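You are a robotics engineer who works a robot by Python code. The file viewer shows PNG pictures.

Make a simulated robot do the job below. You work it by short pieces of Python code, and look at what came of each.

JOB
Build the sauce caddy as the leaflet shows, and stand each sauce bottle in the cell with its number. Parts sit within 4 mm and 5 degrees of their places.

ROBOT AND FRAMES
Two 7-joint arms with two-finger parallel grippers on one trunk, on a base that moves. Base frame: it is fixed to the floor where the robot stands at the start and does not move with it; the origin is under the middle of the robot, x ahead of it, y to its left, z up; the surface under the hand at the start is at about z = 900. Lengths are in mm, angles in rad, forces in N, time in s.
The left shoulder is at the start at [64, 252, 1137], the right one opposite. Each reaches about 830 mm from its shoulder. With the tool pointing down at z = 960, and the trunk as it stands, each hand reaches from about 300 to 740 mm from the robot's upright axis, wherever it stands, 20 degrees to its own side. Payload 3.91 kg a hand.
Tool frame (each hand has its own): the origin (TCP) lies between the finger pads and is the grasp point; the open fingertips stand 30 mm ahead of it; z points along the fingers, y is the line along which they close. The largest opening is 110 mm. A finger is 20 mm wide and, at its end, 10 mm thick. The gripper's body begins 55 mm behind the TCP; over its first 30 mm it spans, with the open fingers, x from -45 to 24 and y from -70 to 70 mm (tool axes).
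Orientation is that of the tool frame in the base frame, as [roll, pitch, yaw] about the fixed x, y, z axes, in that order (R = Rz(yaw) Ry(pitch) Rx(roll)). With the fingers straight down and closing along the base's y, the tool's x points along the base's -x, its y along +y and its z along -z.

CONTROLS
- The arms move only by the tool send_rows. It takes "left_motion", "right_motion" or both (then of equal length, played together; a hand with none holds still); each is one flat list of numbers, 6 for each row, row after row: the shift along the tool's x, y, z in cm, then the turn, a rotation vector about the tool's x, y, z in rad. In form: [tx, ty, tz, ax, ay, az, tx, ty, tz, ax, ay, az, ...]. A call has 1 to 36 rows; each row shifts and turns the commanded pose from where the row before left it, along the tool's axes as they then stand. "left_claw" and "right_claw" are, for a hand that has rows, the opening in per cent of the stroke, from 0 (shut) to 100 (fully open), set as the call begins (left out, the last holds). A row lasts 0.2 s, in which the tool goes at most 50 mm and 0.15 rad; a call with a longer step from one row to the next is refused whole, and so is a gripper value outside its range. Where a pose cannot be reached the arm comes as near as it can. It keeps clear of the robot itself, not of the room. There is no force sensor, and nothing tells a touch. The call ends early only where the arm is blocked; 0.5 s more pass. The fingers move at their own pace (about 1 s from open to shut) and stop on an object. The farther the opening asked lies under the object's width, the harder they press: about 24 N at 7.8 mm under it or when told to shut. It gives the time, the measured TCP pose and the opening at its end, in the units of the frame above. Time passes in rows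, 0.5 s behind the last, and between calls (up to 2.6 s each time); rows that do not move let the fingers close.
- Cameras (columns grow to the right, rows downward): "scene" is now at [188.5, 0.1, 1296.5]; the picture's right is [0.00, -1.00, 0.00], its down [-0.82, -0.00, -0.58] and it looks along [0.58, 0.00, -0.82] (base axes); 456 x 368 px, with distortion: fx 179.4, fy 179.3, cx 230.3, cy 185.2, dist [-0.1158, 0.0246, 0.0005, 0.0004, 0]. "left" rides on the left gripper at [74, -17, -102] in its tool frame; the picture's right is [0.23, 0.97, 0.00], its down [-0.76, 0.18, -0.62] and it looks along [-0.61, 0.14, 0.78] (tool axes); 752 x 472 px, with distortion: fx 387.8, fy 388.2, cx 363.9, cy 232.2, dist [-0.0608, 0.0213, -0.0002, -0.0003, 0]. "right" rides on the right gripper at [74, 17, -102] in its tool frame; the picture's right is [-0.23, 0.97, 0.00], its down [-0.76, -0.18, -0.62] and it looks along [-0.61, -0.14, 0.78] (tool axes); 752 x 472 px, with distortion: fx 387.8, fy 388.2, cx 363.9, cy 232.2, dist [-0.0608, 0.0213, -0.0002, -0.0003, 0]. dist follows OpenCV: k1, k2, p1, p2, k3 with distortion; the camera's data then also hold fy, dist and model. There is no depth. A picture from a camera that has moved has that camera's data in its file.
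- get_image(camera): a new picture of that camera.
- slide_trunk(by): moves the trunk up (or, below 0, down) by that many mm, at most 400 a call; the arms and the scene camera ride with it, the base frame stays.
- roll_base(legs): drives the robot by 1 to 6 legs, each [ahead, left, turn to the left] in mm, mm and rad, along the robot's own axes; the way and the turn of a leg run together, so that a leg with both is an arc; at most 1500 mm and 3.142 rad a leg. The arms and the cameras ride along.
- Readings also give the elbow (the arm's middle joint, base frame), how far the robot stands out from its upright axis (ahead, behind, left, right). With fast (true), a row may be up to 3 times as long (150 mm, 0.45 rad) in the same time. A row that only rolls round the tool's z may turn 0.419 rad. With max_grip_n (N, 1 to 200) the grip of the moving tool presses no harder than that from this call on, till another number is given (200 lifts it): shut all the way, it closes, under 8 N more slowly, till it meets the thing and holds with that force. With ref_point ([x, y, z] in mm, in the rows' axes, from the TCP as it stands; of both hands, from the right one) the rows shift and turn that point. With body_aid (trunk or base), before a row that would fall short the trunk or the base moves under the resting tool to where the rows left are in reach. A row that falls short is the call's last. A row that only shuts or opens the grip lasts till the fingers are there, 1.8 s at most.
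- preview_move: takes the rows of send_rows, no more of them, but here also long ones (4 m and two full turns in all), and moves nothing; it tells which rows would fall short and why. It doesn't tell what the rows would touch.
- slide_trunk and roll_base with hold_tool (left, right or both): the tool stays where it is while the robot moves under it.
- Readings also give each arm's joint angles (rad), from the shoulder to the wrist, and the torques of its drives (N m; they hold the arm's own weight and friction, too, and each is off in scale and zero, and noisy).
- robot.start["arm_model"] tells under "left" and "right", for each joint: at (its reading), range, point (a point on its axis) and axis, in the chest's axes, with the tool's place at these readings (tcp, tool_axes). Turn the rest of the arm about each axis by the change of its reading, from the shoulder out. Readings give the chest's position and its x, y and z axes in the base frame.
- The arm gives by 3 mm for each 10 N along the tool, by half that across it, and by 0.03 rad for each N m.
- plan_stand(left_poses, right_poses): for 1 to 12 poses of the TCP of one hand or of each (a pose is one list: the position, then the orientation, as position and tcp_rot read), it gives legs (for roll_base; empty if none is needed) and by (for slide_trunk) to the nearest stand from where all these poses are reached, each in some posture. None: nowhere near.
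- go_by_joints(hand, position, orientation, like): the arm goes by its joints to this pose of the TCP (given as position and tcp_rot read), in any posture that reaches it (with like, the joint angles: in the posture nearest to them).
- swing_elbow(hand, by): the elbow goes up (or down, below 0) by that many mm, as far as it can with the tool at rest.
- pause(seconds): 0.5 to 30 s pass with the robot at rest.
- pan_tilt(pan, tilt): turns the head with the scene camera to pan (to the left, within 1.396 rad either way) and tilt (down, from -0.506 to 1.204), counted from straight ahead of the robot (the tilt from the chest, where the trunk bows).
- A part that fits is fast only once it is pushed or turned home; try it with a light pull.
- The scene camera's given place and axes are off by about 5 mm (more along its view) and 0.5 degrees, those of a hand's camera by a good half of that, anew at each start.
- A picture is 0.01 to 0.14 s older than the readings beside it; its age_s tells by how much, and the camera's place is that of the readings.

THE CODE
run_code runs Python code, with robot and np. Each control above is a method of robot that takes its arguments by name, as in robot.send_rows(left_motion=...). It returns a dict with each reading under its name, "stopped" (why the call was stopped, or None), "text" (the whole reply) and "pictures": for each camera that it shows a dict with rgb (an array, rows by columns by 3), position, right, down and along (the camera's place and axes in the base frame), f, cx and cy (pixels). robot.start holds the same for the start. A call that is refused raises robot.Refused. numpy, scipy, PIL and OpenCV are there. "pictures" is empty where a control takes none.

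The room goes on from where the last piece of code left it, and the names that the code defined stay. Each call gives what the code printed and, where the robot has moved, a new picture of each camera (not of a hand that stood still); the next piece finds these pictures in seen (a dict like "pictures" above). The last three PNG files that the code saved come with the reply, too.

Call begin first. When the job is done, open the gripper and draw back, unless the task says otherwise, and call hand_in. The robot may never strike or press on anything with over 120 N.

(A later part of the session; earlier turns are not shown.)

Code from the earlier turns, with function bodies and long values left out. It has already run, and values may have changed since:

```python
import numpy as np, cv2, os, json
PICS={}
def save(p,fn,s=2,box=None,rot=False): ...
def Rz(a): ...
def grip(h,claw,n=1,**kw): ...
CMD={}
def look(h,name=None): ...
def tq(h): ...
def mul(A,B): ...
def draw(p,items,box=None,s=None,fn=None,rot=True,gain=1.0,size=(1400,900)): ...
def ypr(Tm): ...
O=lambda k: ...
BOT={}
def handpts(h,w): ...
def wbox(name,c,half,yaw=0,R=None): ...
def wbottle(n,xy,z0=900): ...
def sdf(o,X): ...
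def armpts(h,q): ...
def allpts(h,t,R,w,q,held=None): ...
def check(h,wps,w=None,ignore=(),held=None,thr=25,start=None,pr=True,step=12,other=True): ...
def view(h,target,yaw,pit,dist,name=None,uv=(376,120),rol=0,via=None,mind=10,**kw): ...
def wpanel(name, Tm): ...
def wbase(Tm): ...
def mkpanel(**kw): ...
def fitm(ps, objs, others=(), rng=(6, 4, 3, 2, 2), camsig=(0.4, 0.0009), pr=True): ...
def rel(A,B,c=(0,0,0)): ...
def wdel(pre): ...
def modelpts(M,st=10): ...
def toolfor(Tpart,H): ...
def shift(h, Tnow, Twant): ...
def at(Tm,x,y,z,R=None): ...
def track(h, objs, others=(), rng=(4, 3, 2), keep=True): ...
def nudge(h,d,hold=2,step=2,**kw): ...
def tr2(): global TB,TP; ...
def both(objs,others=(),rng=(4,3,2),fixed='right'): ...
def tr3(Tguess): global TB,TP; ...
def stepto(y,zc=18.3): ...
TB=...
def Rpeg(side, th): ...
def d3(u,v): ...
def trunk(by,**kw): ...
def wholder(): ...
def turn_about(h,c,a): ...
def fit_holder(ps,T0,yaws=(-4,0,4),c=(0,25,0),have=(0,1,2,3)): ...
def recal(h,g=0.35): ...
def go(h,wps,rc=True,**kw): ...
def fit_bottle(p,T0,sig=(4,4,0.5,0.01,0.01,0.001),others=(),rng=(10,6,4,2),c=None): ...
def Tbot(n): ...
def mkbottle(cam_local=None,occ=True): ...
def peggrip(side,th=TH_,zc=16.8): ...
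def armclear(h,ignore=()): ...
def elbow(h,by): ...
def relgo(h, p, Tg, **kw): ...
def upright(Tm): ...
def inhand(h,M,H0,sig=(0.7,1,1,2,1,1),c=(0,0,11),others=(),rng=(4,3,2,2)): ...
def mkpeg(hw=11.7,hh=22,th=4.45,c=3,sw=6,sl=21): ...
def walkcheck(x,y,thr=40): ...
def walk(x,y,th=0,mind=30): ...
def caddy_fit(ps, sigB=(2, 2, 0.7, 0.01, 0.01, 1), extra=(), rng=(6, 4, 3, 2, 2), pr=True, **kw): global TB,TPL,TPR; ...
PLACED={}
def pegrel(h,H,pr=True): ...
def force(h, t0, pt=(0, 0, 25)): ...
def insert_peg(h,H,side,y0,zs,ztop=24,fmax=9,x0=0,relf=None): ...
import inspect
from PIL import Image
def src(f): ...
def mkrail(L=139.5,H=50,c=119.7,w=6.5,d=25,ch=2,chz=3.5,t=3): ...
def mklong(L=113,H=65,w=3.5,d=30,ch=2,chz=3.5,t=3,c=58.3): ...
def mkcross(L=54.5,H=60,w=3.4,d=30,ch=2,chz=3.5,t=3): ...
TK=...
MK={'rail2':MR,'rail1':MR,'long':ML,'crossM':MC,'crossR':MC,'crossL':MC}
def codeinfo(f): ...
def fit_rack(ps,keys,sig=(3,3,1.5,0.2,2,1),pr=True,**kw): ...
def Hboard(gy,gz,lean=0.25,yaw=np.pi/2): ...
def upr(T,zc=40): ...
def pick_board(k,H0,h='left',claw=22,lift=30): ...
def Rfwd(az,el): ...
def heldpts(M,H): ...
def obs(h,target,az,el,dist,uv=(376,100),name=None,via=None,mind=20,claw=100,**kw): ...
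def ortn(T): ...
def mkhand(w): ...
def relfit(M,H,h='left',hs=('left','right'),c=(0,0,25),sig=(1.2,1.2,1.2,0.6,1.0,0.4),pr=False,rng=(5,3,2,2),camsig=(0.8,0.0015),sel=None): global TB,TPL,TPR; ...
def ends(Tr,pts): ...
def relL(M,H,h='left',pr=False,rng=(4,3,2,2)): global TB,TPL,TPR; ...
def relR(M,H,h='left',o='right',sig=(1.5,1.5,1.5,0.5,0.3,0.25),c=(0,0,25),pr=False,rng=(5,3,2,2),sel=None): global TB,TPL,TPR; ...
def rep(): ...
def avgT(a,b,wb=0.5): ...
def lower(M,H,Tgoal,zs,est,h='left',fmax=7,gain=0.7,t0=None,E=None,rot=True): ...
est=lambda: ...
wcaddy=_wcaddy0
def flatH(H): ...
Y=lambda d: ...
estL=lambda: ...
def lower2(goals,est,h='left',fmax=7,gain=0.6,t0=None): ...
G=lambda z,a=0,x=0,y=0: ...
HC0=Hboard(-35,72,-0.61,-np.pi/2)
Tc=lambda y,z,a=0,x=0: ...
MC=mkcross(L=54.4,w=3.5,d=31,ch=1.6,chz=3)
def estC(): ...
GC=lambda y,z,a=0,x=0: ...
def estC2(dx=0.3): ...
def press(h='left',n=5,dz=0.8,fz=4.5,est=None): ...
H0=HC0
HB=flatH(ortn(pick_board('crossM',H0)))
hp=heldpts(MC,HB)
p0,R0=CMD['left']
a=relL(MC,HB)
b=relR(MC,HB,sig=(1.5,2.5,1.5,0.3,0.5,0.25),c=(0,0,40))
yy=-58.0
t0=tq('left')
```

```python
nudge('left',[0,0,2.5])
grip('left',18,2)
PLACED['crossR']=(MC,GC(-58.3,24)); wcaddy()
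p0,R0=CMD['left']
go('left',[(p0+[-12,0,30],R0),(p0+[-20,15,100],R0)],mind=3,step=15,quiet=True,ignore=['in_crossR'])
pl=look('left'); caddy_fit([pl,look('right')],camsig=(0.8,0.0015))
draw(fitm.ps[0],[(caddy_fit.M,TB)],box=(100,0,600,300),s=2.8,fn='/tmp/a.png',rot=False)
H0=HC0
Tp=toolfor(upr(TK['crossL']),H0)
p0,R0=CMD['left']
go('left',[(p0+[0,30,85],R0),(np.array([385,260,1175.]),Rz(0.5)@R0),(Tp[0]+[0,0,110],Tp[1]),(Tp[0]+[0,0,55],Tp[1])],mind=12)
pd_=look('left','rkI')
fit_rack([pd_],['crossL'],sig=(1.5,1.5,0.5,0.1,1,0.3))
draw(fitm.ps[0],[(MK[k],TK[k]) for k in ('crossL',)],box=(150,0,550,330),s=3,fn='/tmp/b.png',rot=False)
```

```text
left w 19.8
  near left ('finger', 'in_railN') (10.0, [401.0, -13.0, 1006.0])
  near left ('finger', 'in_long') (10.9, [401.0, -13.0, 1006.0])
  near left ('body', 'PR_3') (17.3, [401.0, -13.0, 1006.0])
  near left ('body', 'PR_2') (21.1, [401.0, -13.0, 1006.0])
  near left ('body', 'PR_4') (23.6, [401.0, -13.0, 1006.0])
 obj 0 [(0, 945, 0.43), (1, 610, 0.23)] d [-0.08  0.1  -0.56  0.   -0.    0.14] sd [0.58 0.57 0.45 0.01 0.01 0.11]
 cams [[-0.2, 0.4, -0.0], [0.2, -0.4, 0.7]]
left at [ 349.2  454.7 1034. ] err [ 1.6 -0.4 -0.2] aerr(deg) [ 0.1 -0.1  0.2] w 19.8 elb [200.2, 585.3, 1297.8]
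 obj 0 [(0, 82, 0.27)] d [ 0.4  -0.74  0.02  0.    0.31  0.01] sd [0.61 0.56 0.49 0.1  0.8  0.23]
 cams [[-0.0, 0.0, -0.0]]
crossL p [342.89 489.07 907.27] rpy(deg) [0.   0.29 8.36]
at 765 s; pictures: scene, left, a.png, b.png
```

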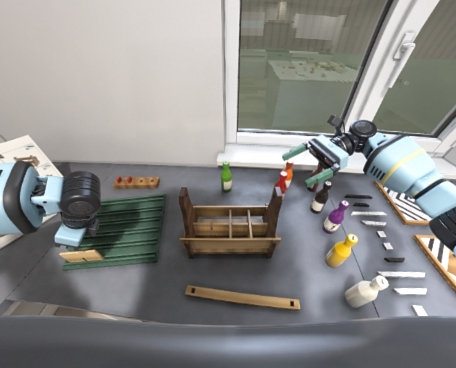

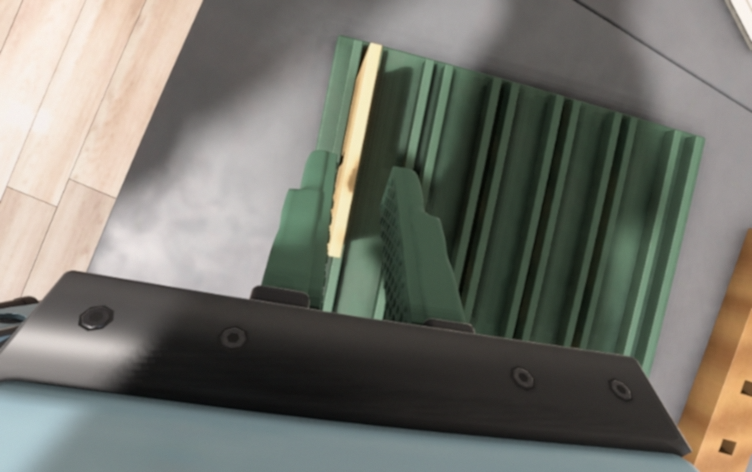

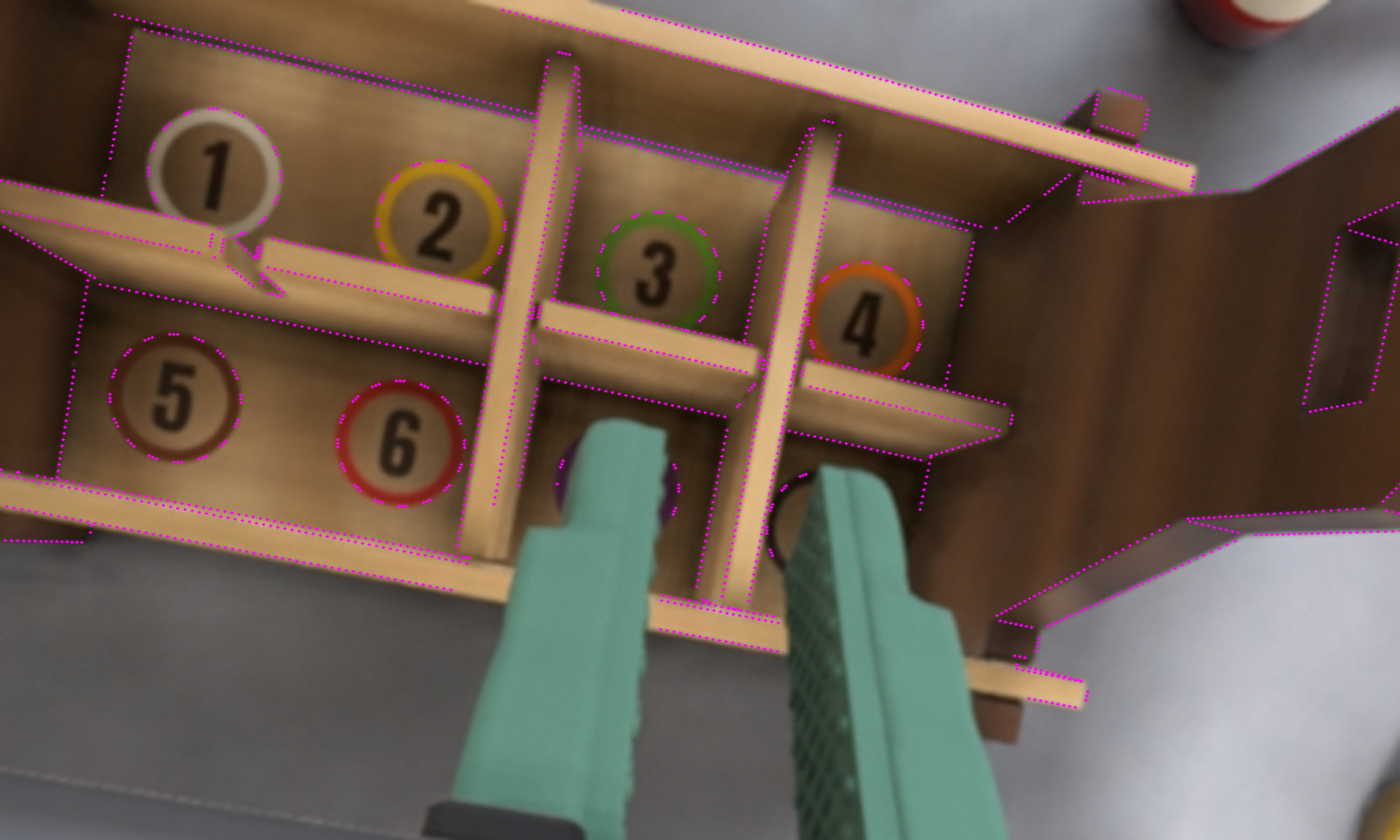

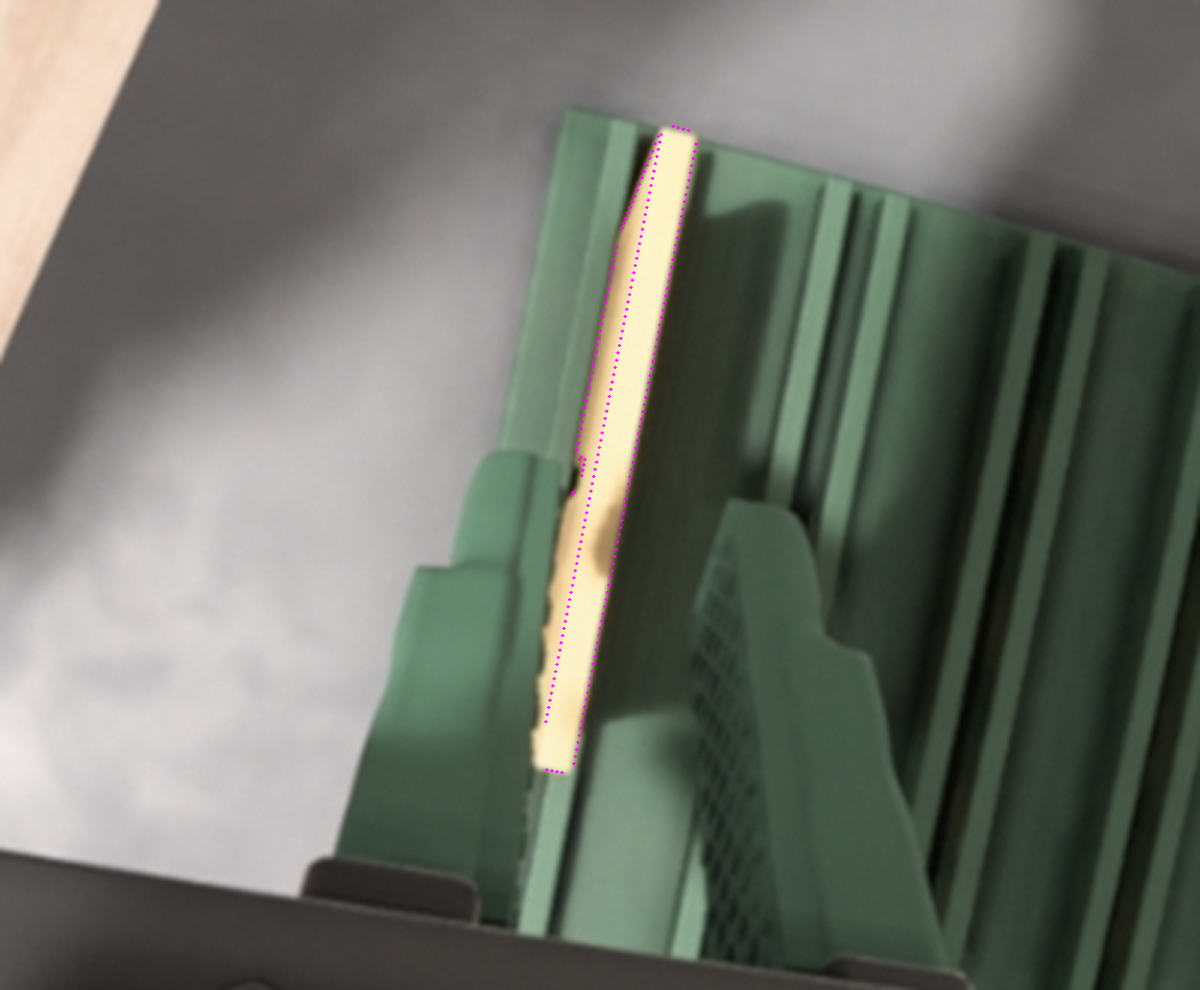

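```python
HB=flatH(ortn(pick_board('crossL',H0))); print(ypr(HB),ypr(H0))
hp=heldpts(MC,HB)
p0,R0=CMD['left']
yy=58.3
go('left',[(p0+[0,0,70],R0),toolfor(Tc(350,170,55,-30),HB),toolfor(Tc(245,242,15,0),HB),toolfor(Tc(40,242,0,0),HB),toolfor(Tc(35,170,5,-8),HB),toolfor(Tc(yy,112,10),HB)],held=hp,mind=10)
a=relL(MC,HB); b=relR(MC,HB,sig=(1.5,2.5,1.5,0.3,0.5,0.25),c=(0,0,40)); print('L',ypr(a),relL.n,relL.res); print('R',ypr(b))
draw(relL.p,[(caddy_fit.M,TB),(MC,relL.T)],box=(150,0,650,300),s=2.8,fn='/tmp/a.png',rot=False)
draw(relR.p,[(caddy_fit.M,relR.TB),(MC,relR.T)],box=(270,0,470,200),s=4.5,fn='/tmp/b.png',rot=False)
armclear('left')
check('left',[toolfor(Tc(yy,89,16),HB),toolfor(Tc(yy,88,0),HB),toolfor(Tc(yy,23,0),HB)],thr=25)
```

```text
left at [346.7 454.  979.3] err [-1.5 -0.5  0. ] aerr(deg) [ 0.1 -0.3  0.1] w 23.9 elb [217.6, 573.4, 1276.5]
pos err [ 0.76 -1.46 -0.36]
left w 4.8
F after grip [0.1 0.  0. ]
3 F [ 0.  -0.3 -0.1]
5 F [ 0.2  0.2 -1. ]
22 F [-0.4  0.2 -0.6]
p [-11.05   0.    79.81] rpy(deg) [144.95   0.    90.  ] p [-12.56  -0.    79.07] rpy(deg) [145.05   0.    90.  ]
  near left ('held', 'in_railF') (17.5, [404.0, 97.0, 1083.0])
  near left ('held', 'in_railN') (17.5, [404.0, 97.0, 1083.0])
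  near left ('held', 'PL_4') (20.0, [404.0, 154.0, 1213.0])
left at [ 402.5   97.2 1083.7] err [-1.2  0.4  0.8] aerr(deg) [ 0.  -0.1 -0.1] w 4.8 elb [335.6, 353.8, 1373.9]
L p [ -0.45  57.95 112.53] rpy(deg) [  0.11   0.04 -80.1 ] 864 0.33855805830658336
R p [ -1.35  58.15 113.27] rpy(deg) [  0.1    0.07 -80.08]
left arm clearance [(129, 'fore', 'PL_4'), (169, 'fore2', 'PL_4'), (174, 'fore', 'PL_3')]
  near left ('finger', 'in_railN') (5.5, [403.0, 103.0, 995.0])
  near left ('finger', 'in_long') (7.8, [403.0, 103.0, 995.0])
  near left ('body', 'PL_2') (10.6, [403.0, 103.0, 995.0])
  near left ('body', 'PL_3') (14.7, [403.0, 103.0, 995.0])
  near left ('cam', 'PL_4') (17.2, [403.0, 103.0, 995.0])
  near left ('body', 'PL_4') (20.5, [403.0, 103.0, 1060.0])
at 777 s; pictures: scene, left, a.png, b.png
```

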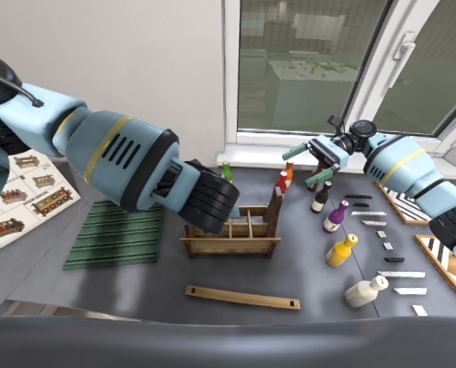

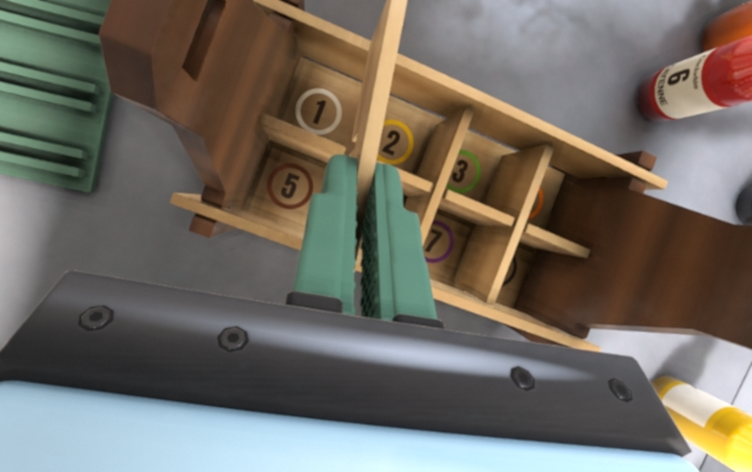

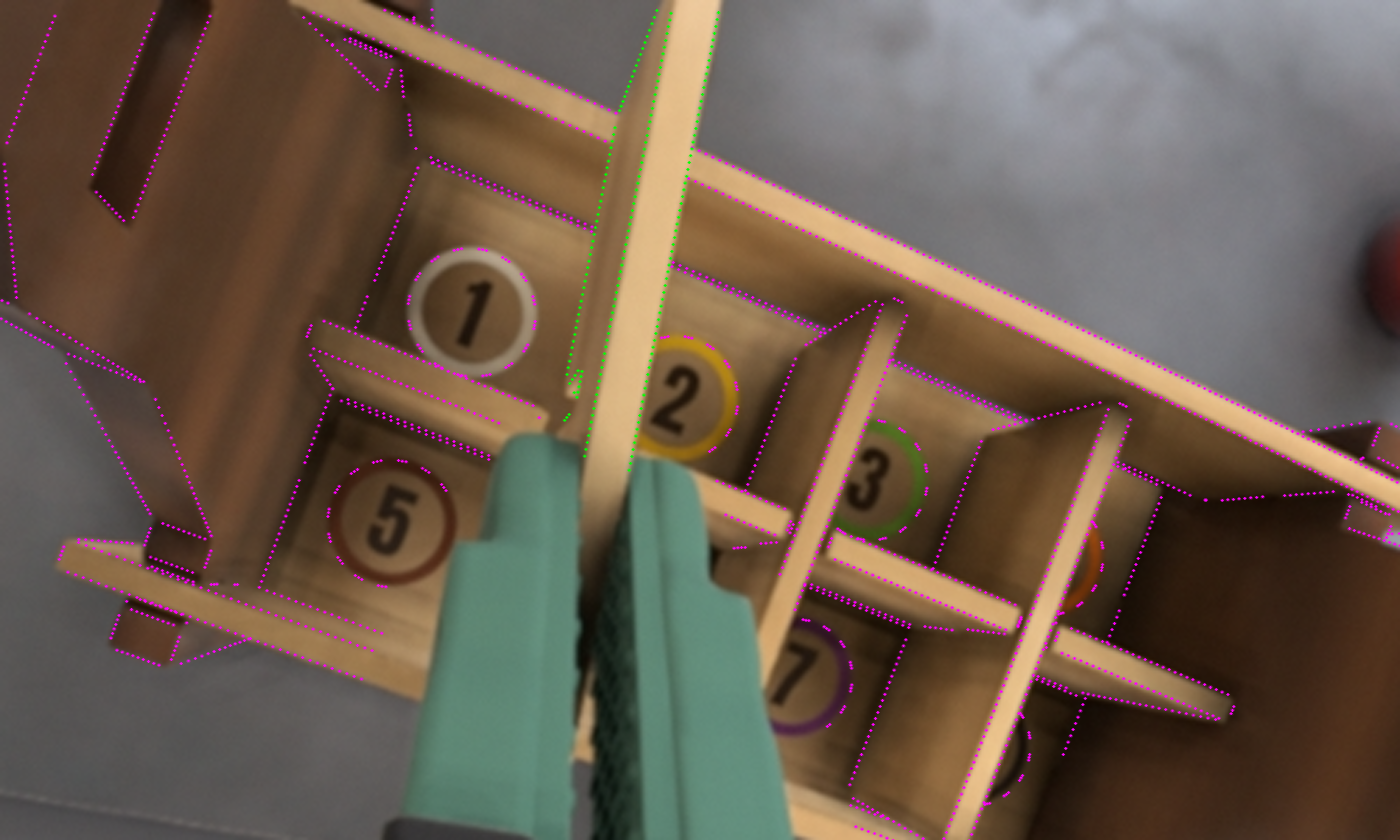

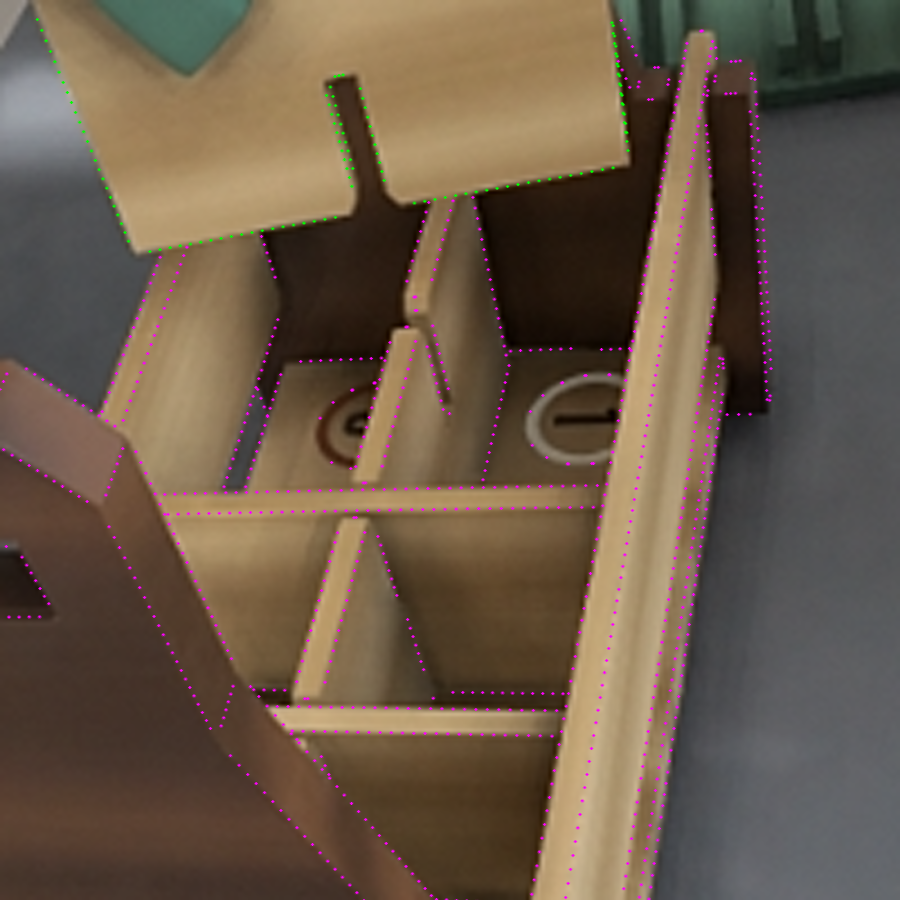

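```python
t0=tq('left')
Tn=lower2([GC(yy,101,16),GC(yy,94,16),GC(yy,89,16),GC(yy,88.5,8),GC(yy,88,0),GC(yy,85),GC(yy,80),GC(yy,70),GC(yy,60),GC(yy,57)],lambda:estC2(-0.5),t0=t0)
draw(relL.p,[(caddy_fit.M,TB),(MC,relL.T)],box=(200,0,600,260),s=3.5,fn='/tmp/a.png',rot=False)
save(look('right'),'/tmp/b.png',s=5,box=(280,0,450,180))
```

```text
p [  1.07  59.09 100.42] rpy(deg) [ -0.     0.07 -74.09] F [ 0.1 -0.2 -1.2] TB [440.7  44.3 899.8]
p [-0.19 58.43 94.32] rpy(deg) [ -0.06   0.07 -74.1 ] F [-0.4 -0.1  0.1] TB [439.7  45.2 899.7]
p [-0.1  58.46 89.03] rpy(deg) [ -0.03   0.07 -73.62] F [ 0.4 -0.1 -1.3] TB [439.7  45.9 900. ]
p [-0.35 59.09 87.66] rpy(deg) [ -0.13   0.06 -81.79] F [ 0.9 -0.  -0.9] TB [440.   44.4 900.6]
p [-0.47 57.86 88.39] rpy(deg) [ -0.2   -0.31 -89.99] F [ 1.7 -0.4 -2.2] TB [440.5  44.7 900.3]
p [-0.33 58.47 84.77] rpy(deg) [  0.12  -0.   -89.98] F [ 1.5  0.1 -1.6] TB [439.6  44.5 901.1]
p [-0.16 58.7  79.61] rpy(deg) [  0.07   0.   -89.92] F [ 1.1  0.2 -1.7] TB [439.   44.6 900.8]
p [ 0.11 58.37 69.46] rpy(deg) [  0.1   -0.02 -89.97] F [ 1.   0.3 -1.3] TB [440.1  44.7 900.5]
p [ 0.66 57.68 59.83] rpy(deg) [  0.09   0.02 -89.96] F [ 1.7  0.4 -2.2] TB [439.2  44.9 900.7]
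p [-0.01 58.37 57.33] rpy(deg) [  0.07  -0.04 -89.94] F [ 1.9 -0.1 -1.9] TB [440.3  45.5 900.2]
at 787 s; pictures: scene, left, a.png, b.png
```

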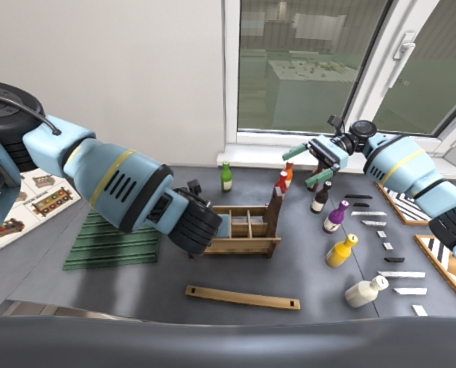

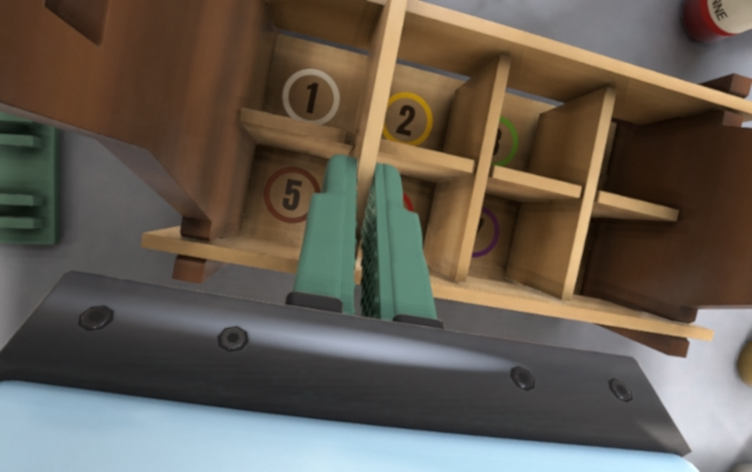

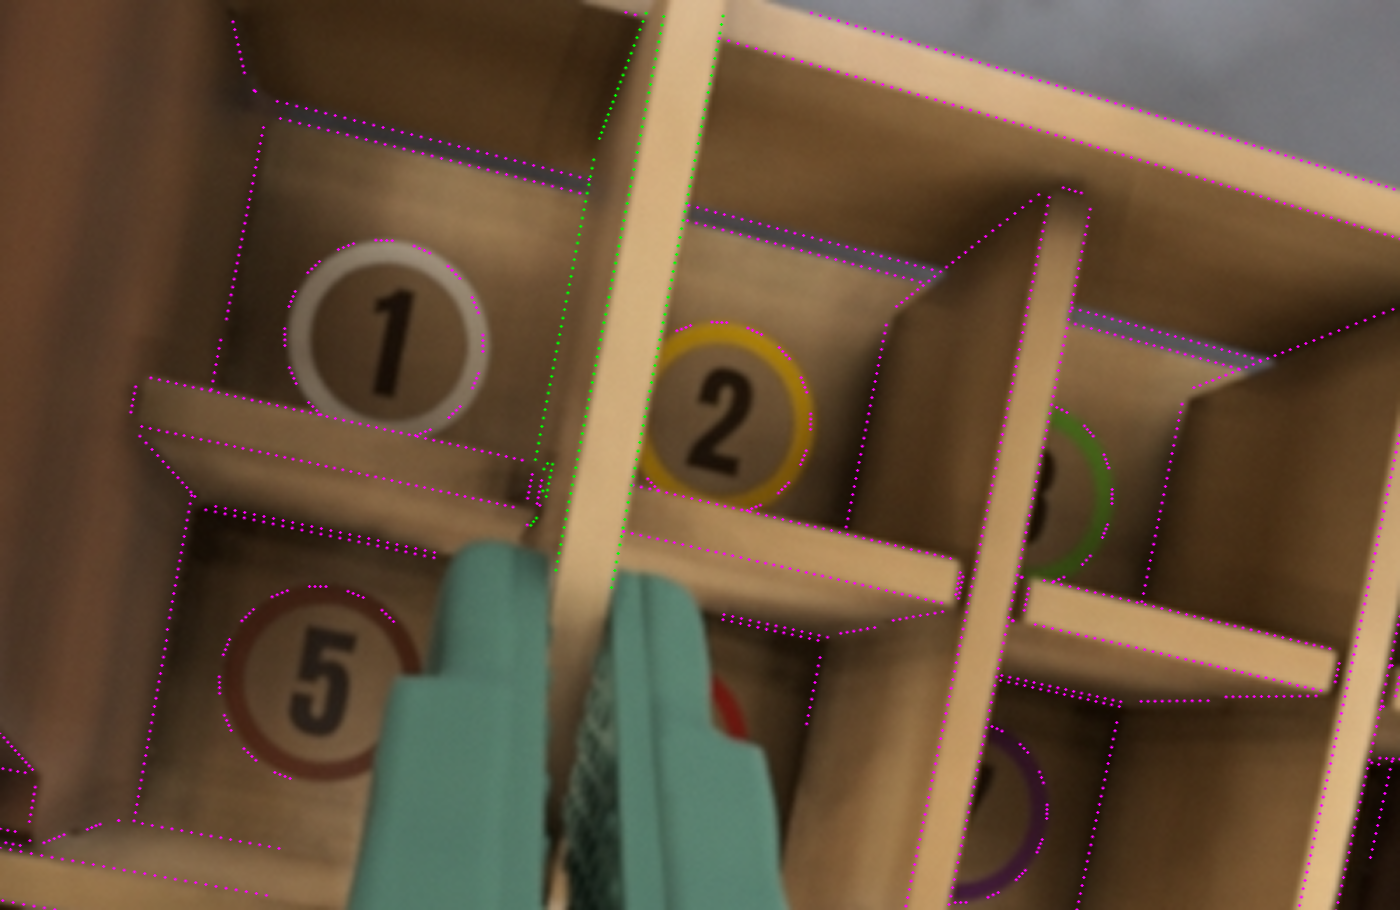

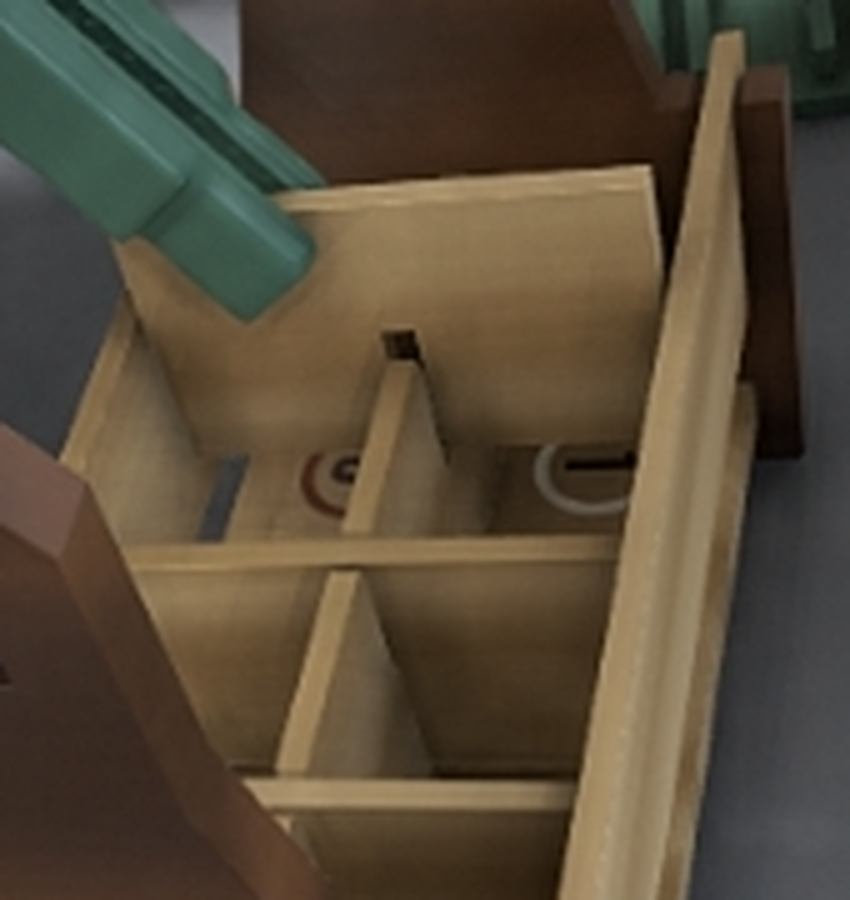

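```python
t0=tq('left')
Tn=lower2([GC(yy,55),GC(yy,52),GC(yy,48),GC(yy,40),GC(yy,32),GC(yy,27),GC(yy,25),GC(yy,24)],lambda:estC2(-0.5),t0=t0,gain=0.4,fmax=6)
F=press(est=estC2,n=5)
save(look('right'),'/tmp/b.png',s=5,box=(280,0,450,180))
```

```text
p [-0.06 57.94 54.42] rpy(deg) [  0.03   0.07 -90.42] F [ 1.2  0.  -1.5] TB [438.8  44.7 901.1]
p [ 0.11 57.73 52.24] rpy(deg) [  0.08  -0.01 -90.45] F [-0.5  0.5  0.1] TB [439.7  45.1 900.2]
p [ 0.13 58.3  47.82] rpy(deg) [  0.03  -0.02 -89.92] F [-0.1  0.3 -0.6] TB [440.1  45.  900.3]
p [ 0.09 57.44 39.82] rpy(deg) [  0.04   0.   -89.9 ] F [ 0.4 -0.4 -1.1] TB [440.1  46.3 900.7]
p [ 0.16 57.83 31.33] rpy(deg) [ -0.44   0.04 -89.99] F [-0.   0.2  0.1] TB [439.9  46.6 900.4]
p [-0.08 57.94 26.96] rpy(deg) [  0.07   0.05 -90.07] F [ 1.1 -0.6 -1.2] TB [439.5  46.5 900.2]
p [-0.04 58.19 25.8 ] rpy(deg) [  0.02   0.03 -90.  ] F [ 0.8 -0.3 -1. ] TB [439.8  46.1 899.8]
p [-0.2  59.01 26.34] rpy(deg) [  0.21   0.   -89.87] F [ 2.6 -0.5 -1.5] TB [439.3  45.4 898.6]
0.8 F [-0.5  0.   0.1] p [ 0.6  59.14 25.1 ] rpy(deg) [  0.02   0.03 -89.91]
1.6 F [-0.5  0.3  2.4] p [ 0.39 58.92 24.75] rpy(deg) [  0.11   0.03 -89.82]
2.4 F [-0.8 -0.9  4.7] p [ 0.51 58.75 24.59] rpy(deg) [  0.21  -0.09 -89.89]
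at 795 s; pictures: scene, left, b.png
```

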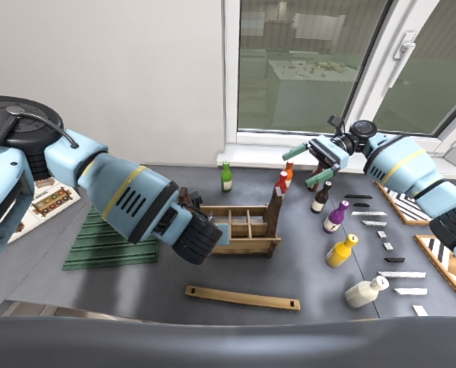

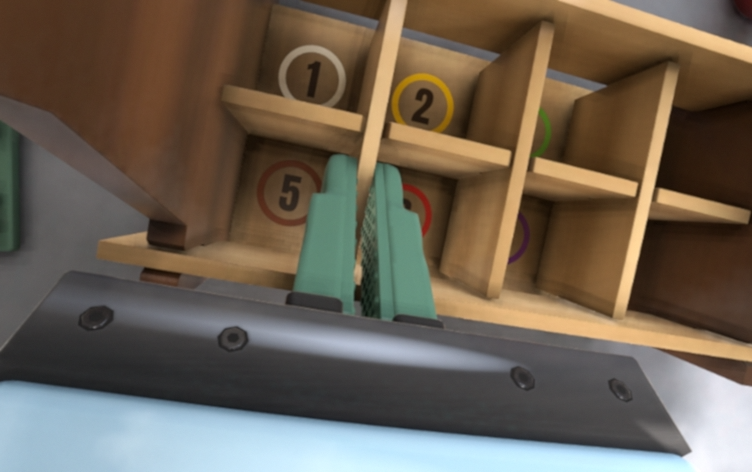

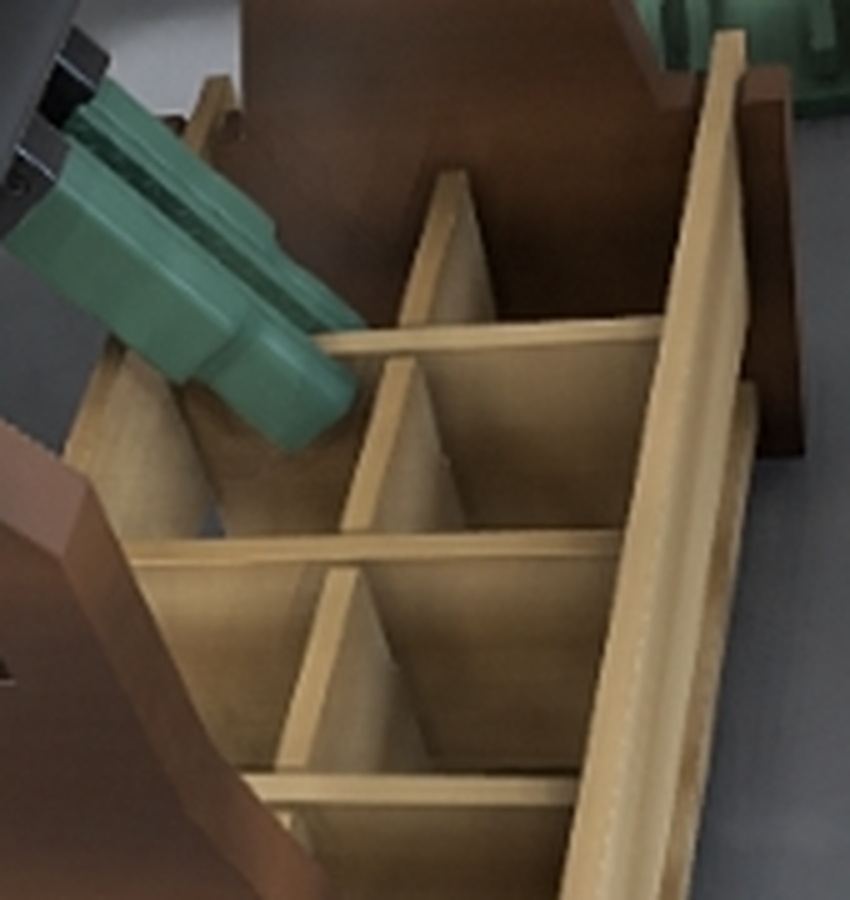

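```python
nudge('left',[0,0,2.0])
grip('left',18,2)
PLACED['crossL']=(MC,GC(58.3,24)); wcaddy()
p0,R0=CMD['left']
go('left',[(p0+[-12,0,30],R0),(p0+[-20,-15,100],R0),(p0+[-10,-15,185],R0),(p0+[0,200,200],R0)],mind=3,step=15,quiet=True,ignore=['in_crossL'])
v1=look('right','asm1')
v2=obs('right',at(TB,0,0,80)[0],72,25,390,(376,130),'asm2')
v3=obs('right',at(TB,0,0,60)[0],88,50,400,(376,130),'asm3')
def fit_parts(ps,keys,sig=(1.0,1.0,1.5,0.6,1.0,0.6)):
    global PLACED
    keep=dict(PLACED)
    ex=[dict(M=PLACED[k][0],T=mul(TB,PLACED[k][1]),sig=sig,c=(0,0,30)) for k in keys]
    for k in keys: PLACED.pop(k)
    try: r=caddy_fit(ps,extra=ex,camsig=(0.8,0.0015),pr=False)
    finally: PLACED.clear(); PLACED.update(keep); wcaddy()
    for k,T in zip(keys,r): print(k,'vs nominal',rel(T,mul(TB,PLACED[k][1])))
    return r
r=fit_parts([v1,v2,v3],['railF','railN','long','cross0','crossR','crossL'])
print(ypr(TB))
save(v2,'/tmp/a.png',s=3.5,box=(230,0,560,290)); save(v3,'/tmp/b.png',s=3.5,box=(230,0,560,290))
```

```text
left w 20.1
  near left ('finger', 'in_railN') (8.1, [399.0, 104.0, 1006.0])
  near left ('finger', 'in_long') (13.5, [399.0, 104.0, 1006.0])
  near left ('body', 'PL_3') (19.8, [399.0, 104.0, 1006.0])
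  near left ('cam', 'PL_4') (22.6, [399.0, 104.0, 1006.0])
  near left ('body', 'PL_2') (22.8, [399.0, 104.0, 1006.0])
right at [ 386. -142. 1164.] err [1.8 0.5 0.3] aerr(deg) [ 0.2 -0.1 -0.1] w 109.8 elb [113.9, -522.7, 1218.9]
right at [ 441.7  -56.9 1220. ] err [-0.4  0.1  0.9] aerr(deg) [-0.1  0.1  0. ] w 109.8 elb [279.6, -419.2, 1258.0]
railF vs nominal pt [-0.38  0.36 -0.9 ] rot(deg) [ 0.08  0.1  -0.16]
railN vs nominal pt [ 0.15 -0.53 -0.54] rot(deg) [ 0.07  0.   -0.14]
long vs nominal pt [ 0.3  -0.61 -0.34] rot(deg) [-0.    0.18  0.05]
cross0 vs nominal pt [ 0.26  0.32 -0.35] rot(deg) [-0.11  0.91 -0.17]
crossR vs nominal pt [ 0.52  0.68 -0.53] rot(deg) [-0.01  0.85 -0.09]
crossL vs nominal pt [ 1.43  0.68 -0.48] rot(deg) [-0.07 -0.44  0.02]
p [439.98  45.39 898.7 ] rpy(deg) [-0.01  0.1  -0.17]
at 806 s; pictures: scene, right, left, a.png, b.png
```

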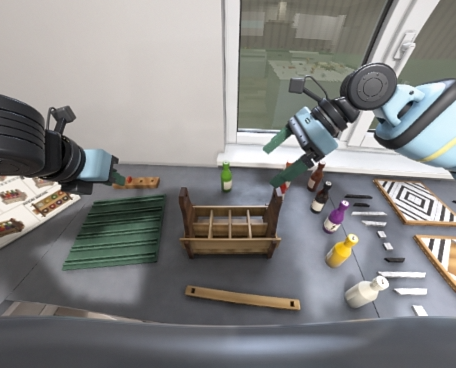

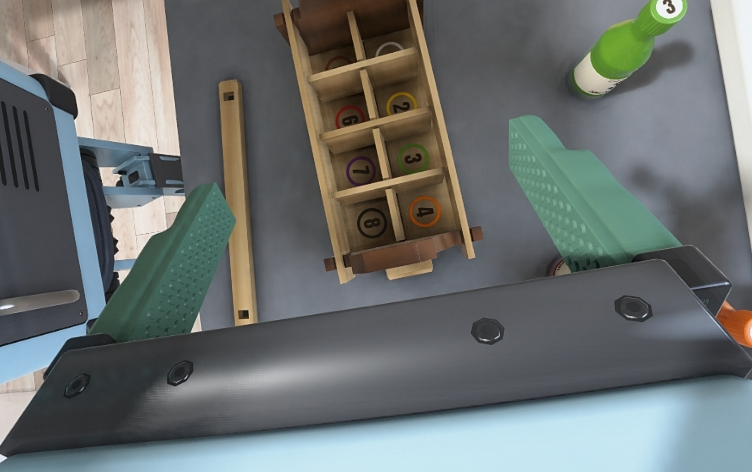

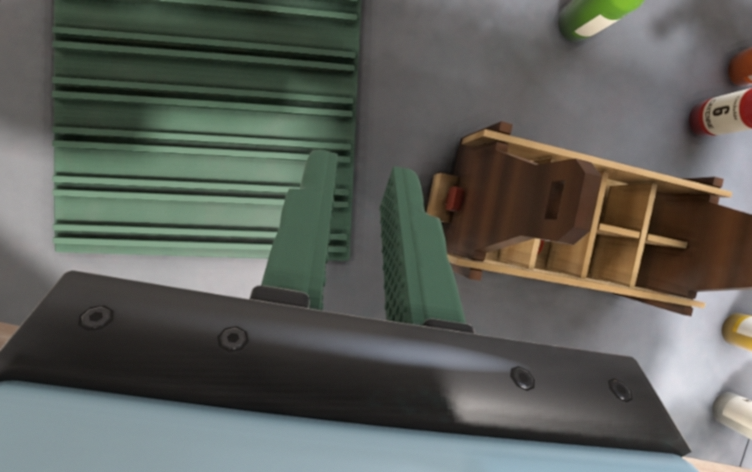

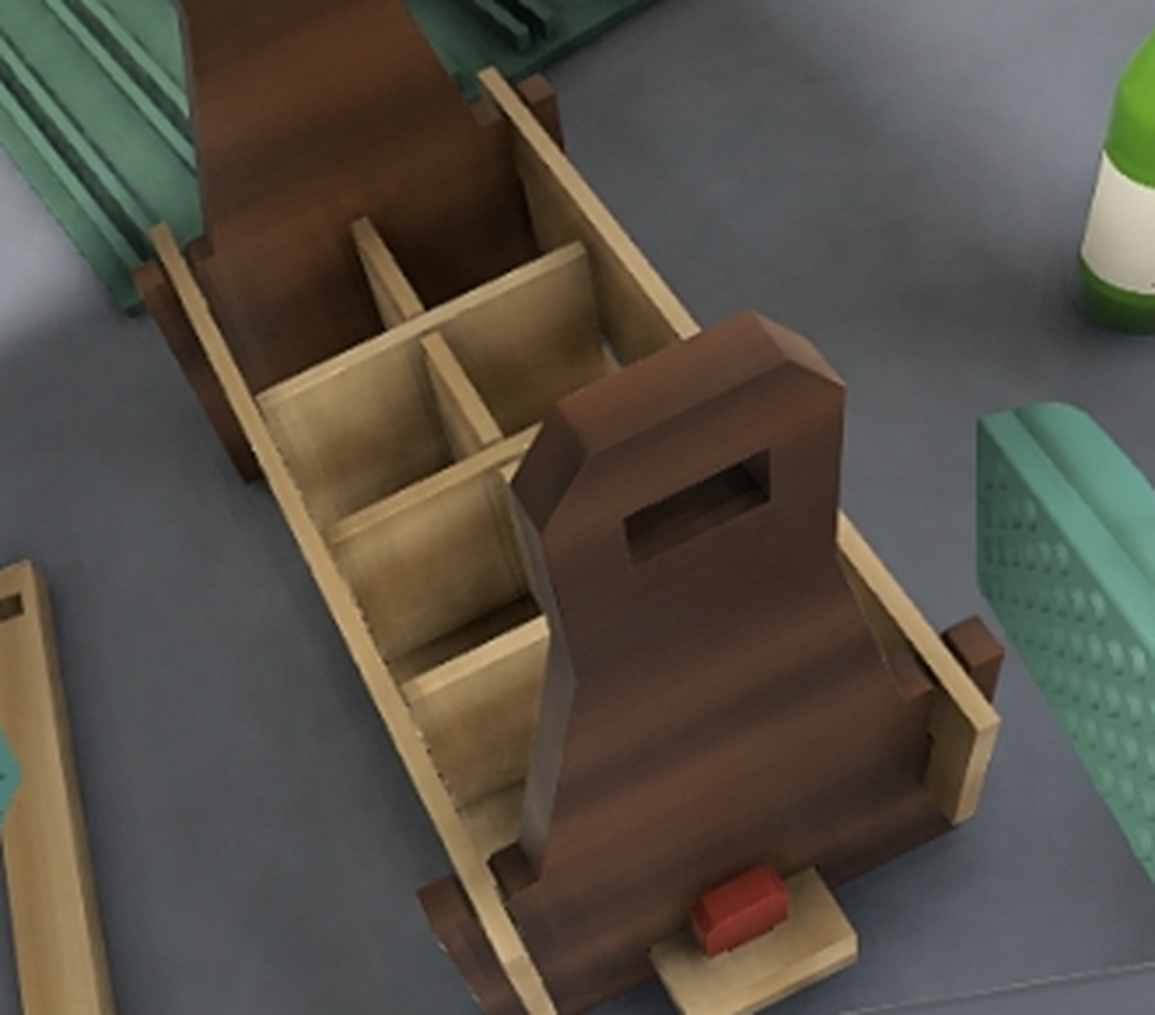

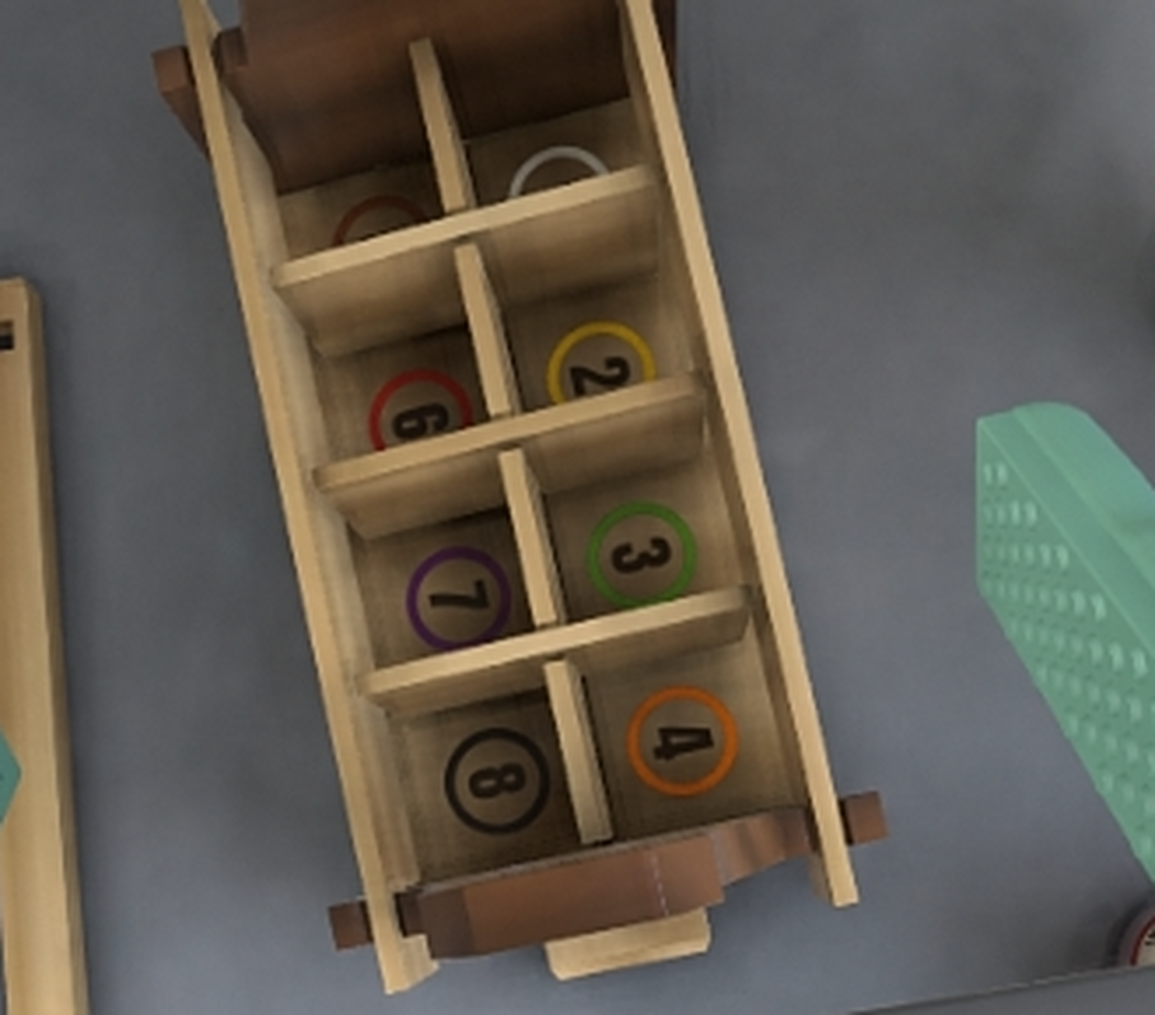

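```python
ims=[PICS[k]['rgb'] for k in ['lf2','lf3','lf4','lf5','lf6','lf7']]
Image.fromarray(np.vstack([np.hstack(ims[0:2]),np.hstack(ims[2:4]),np.hstack(ims[4:6])])).save('/tmp/a.png')
print(BOT); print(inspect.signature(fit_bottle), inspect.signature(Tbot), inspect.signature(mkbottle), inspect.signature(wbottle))
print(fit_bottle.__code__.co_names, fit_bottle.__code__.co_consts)
```

```text
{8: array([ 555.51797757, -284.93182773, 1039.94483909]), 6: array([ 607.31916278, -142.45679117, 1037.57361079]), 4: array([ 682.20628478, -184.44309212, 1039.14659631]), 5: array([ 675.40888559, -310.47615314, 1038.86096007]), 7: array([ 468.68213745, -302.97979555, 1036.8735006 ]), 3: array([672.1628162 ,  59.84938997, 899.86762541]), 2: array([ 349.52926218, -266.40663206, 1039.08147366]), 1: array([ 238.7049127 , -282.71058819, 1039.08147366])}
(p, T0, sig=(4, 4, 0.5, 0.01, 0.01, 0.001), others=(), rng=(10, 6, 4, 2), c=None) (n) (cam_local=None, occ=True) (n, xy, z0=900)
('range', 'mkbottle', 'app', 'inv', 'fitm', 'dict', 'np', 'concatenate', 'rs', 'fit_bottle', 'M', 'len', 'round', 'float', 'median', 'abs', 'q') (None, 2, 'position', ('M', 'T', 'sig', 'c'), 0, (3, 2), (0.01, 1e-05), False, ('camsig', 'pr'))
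at 806 s; pictures: a.png
```

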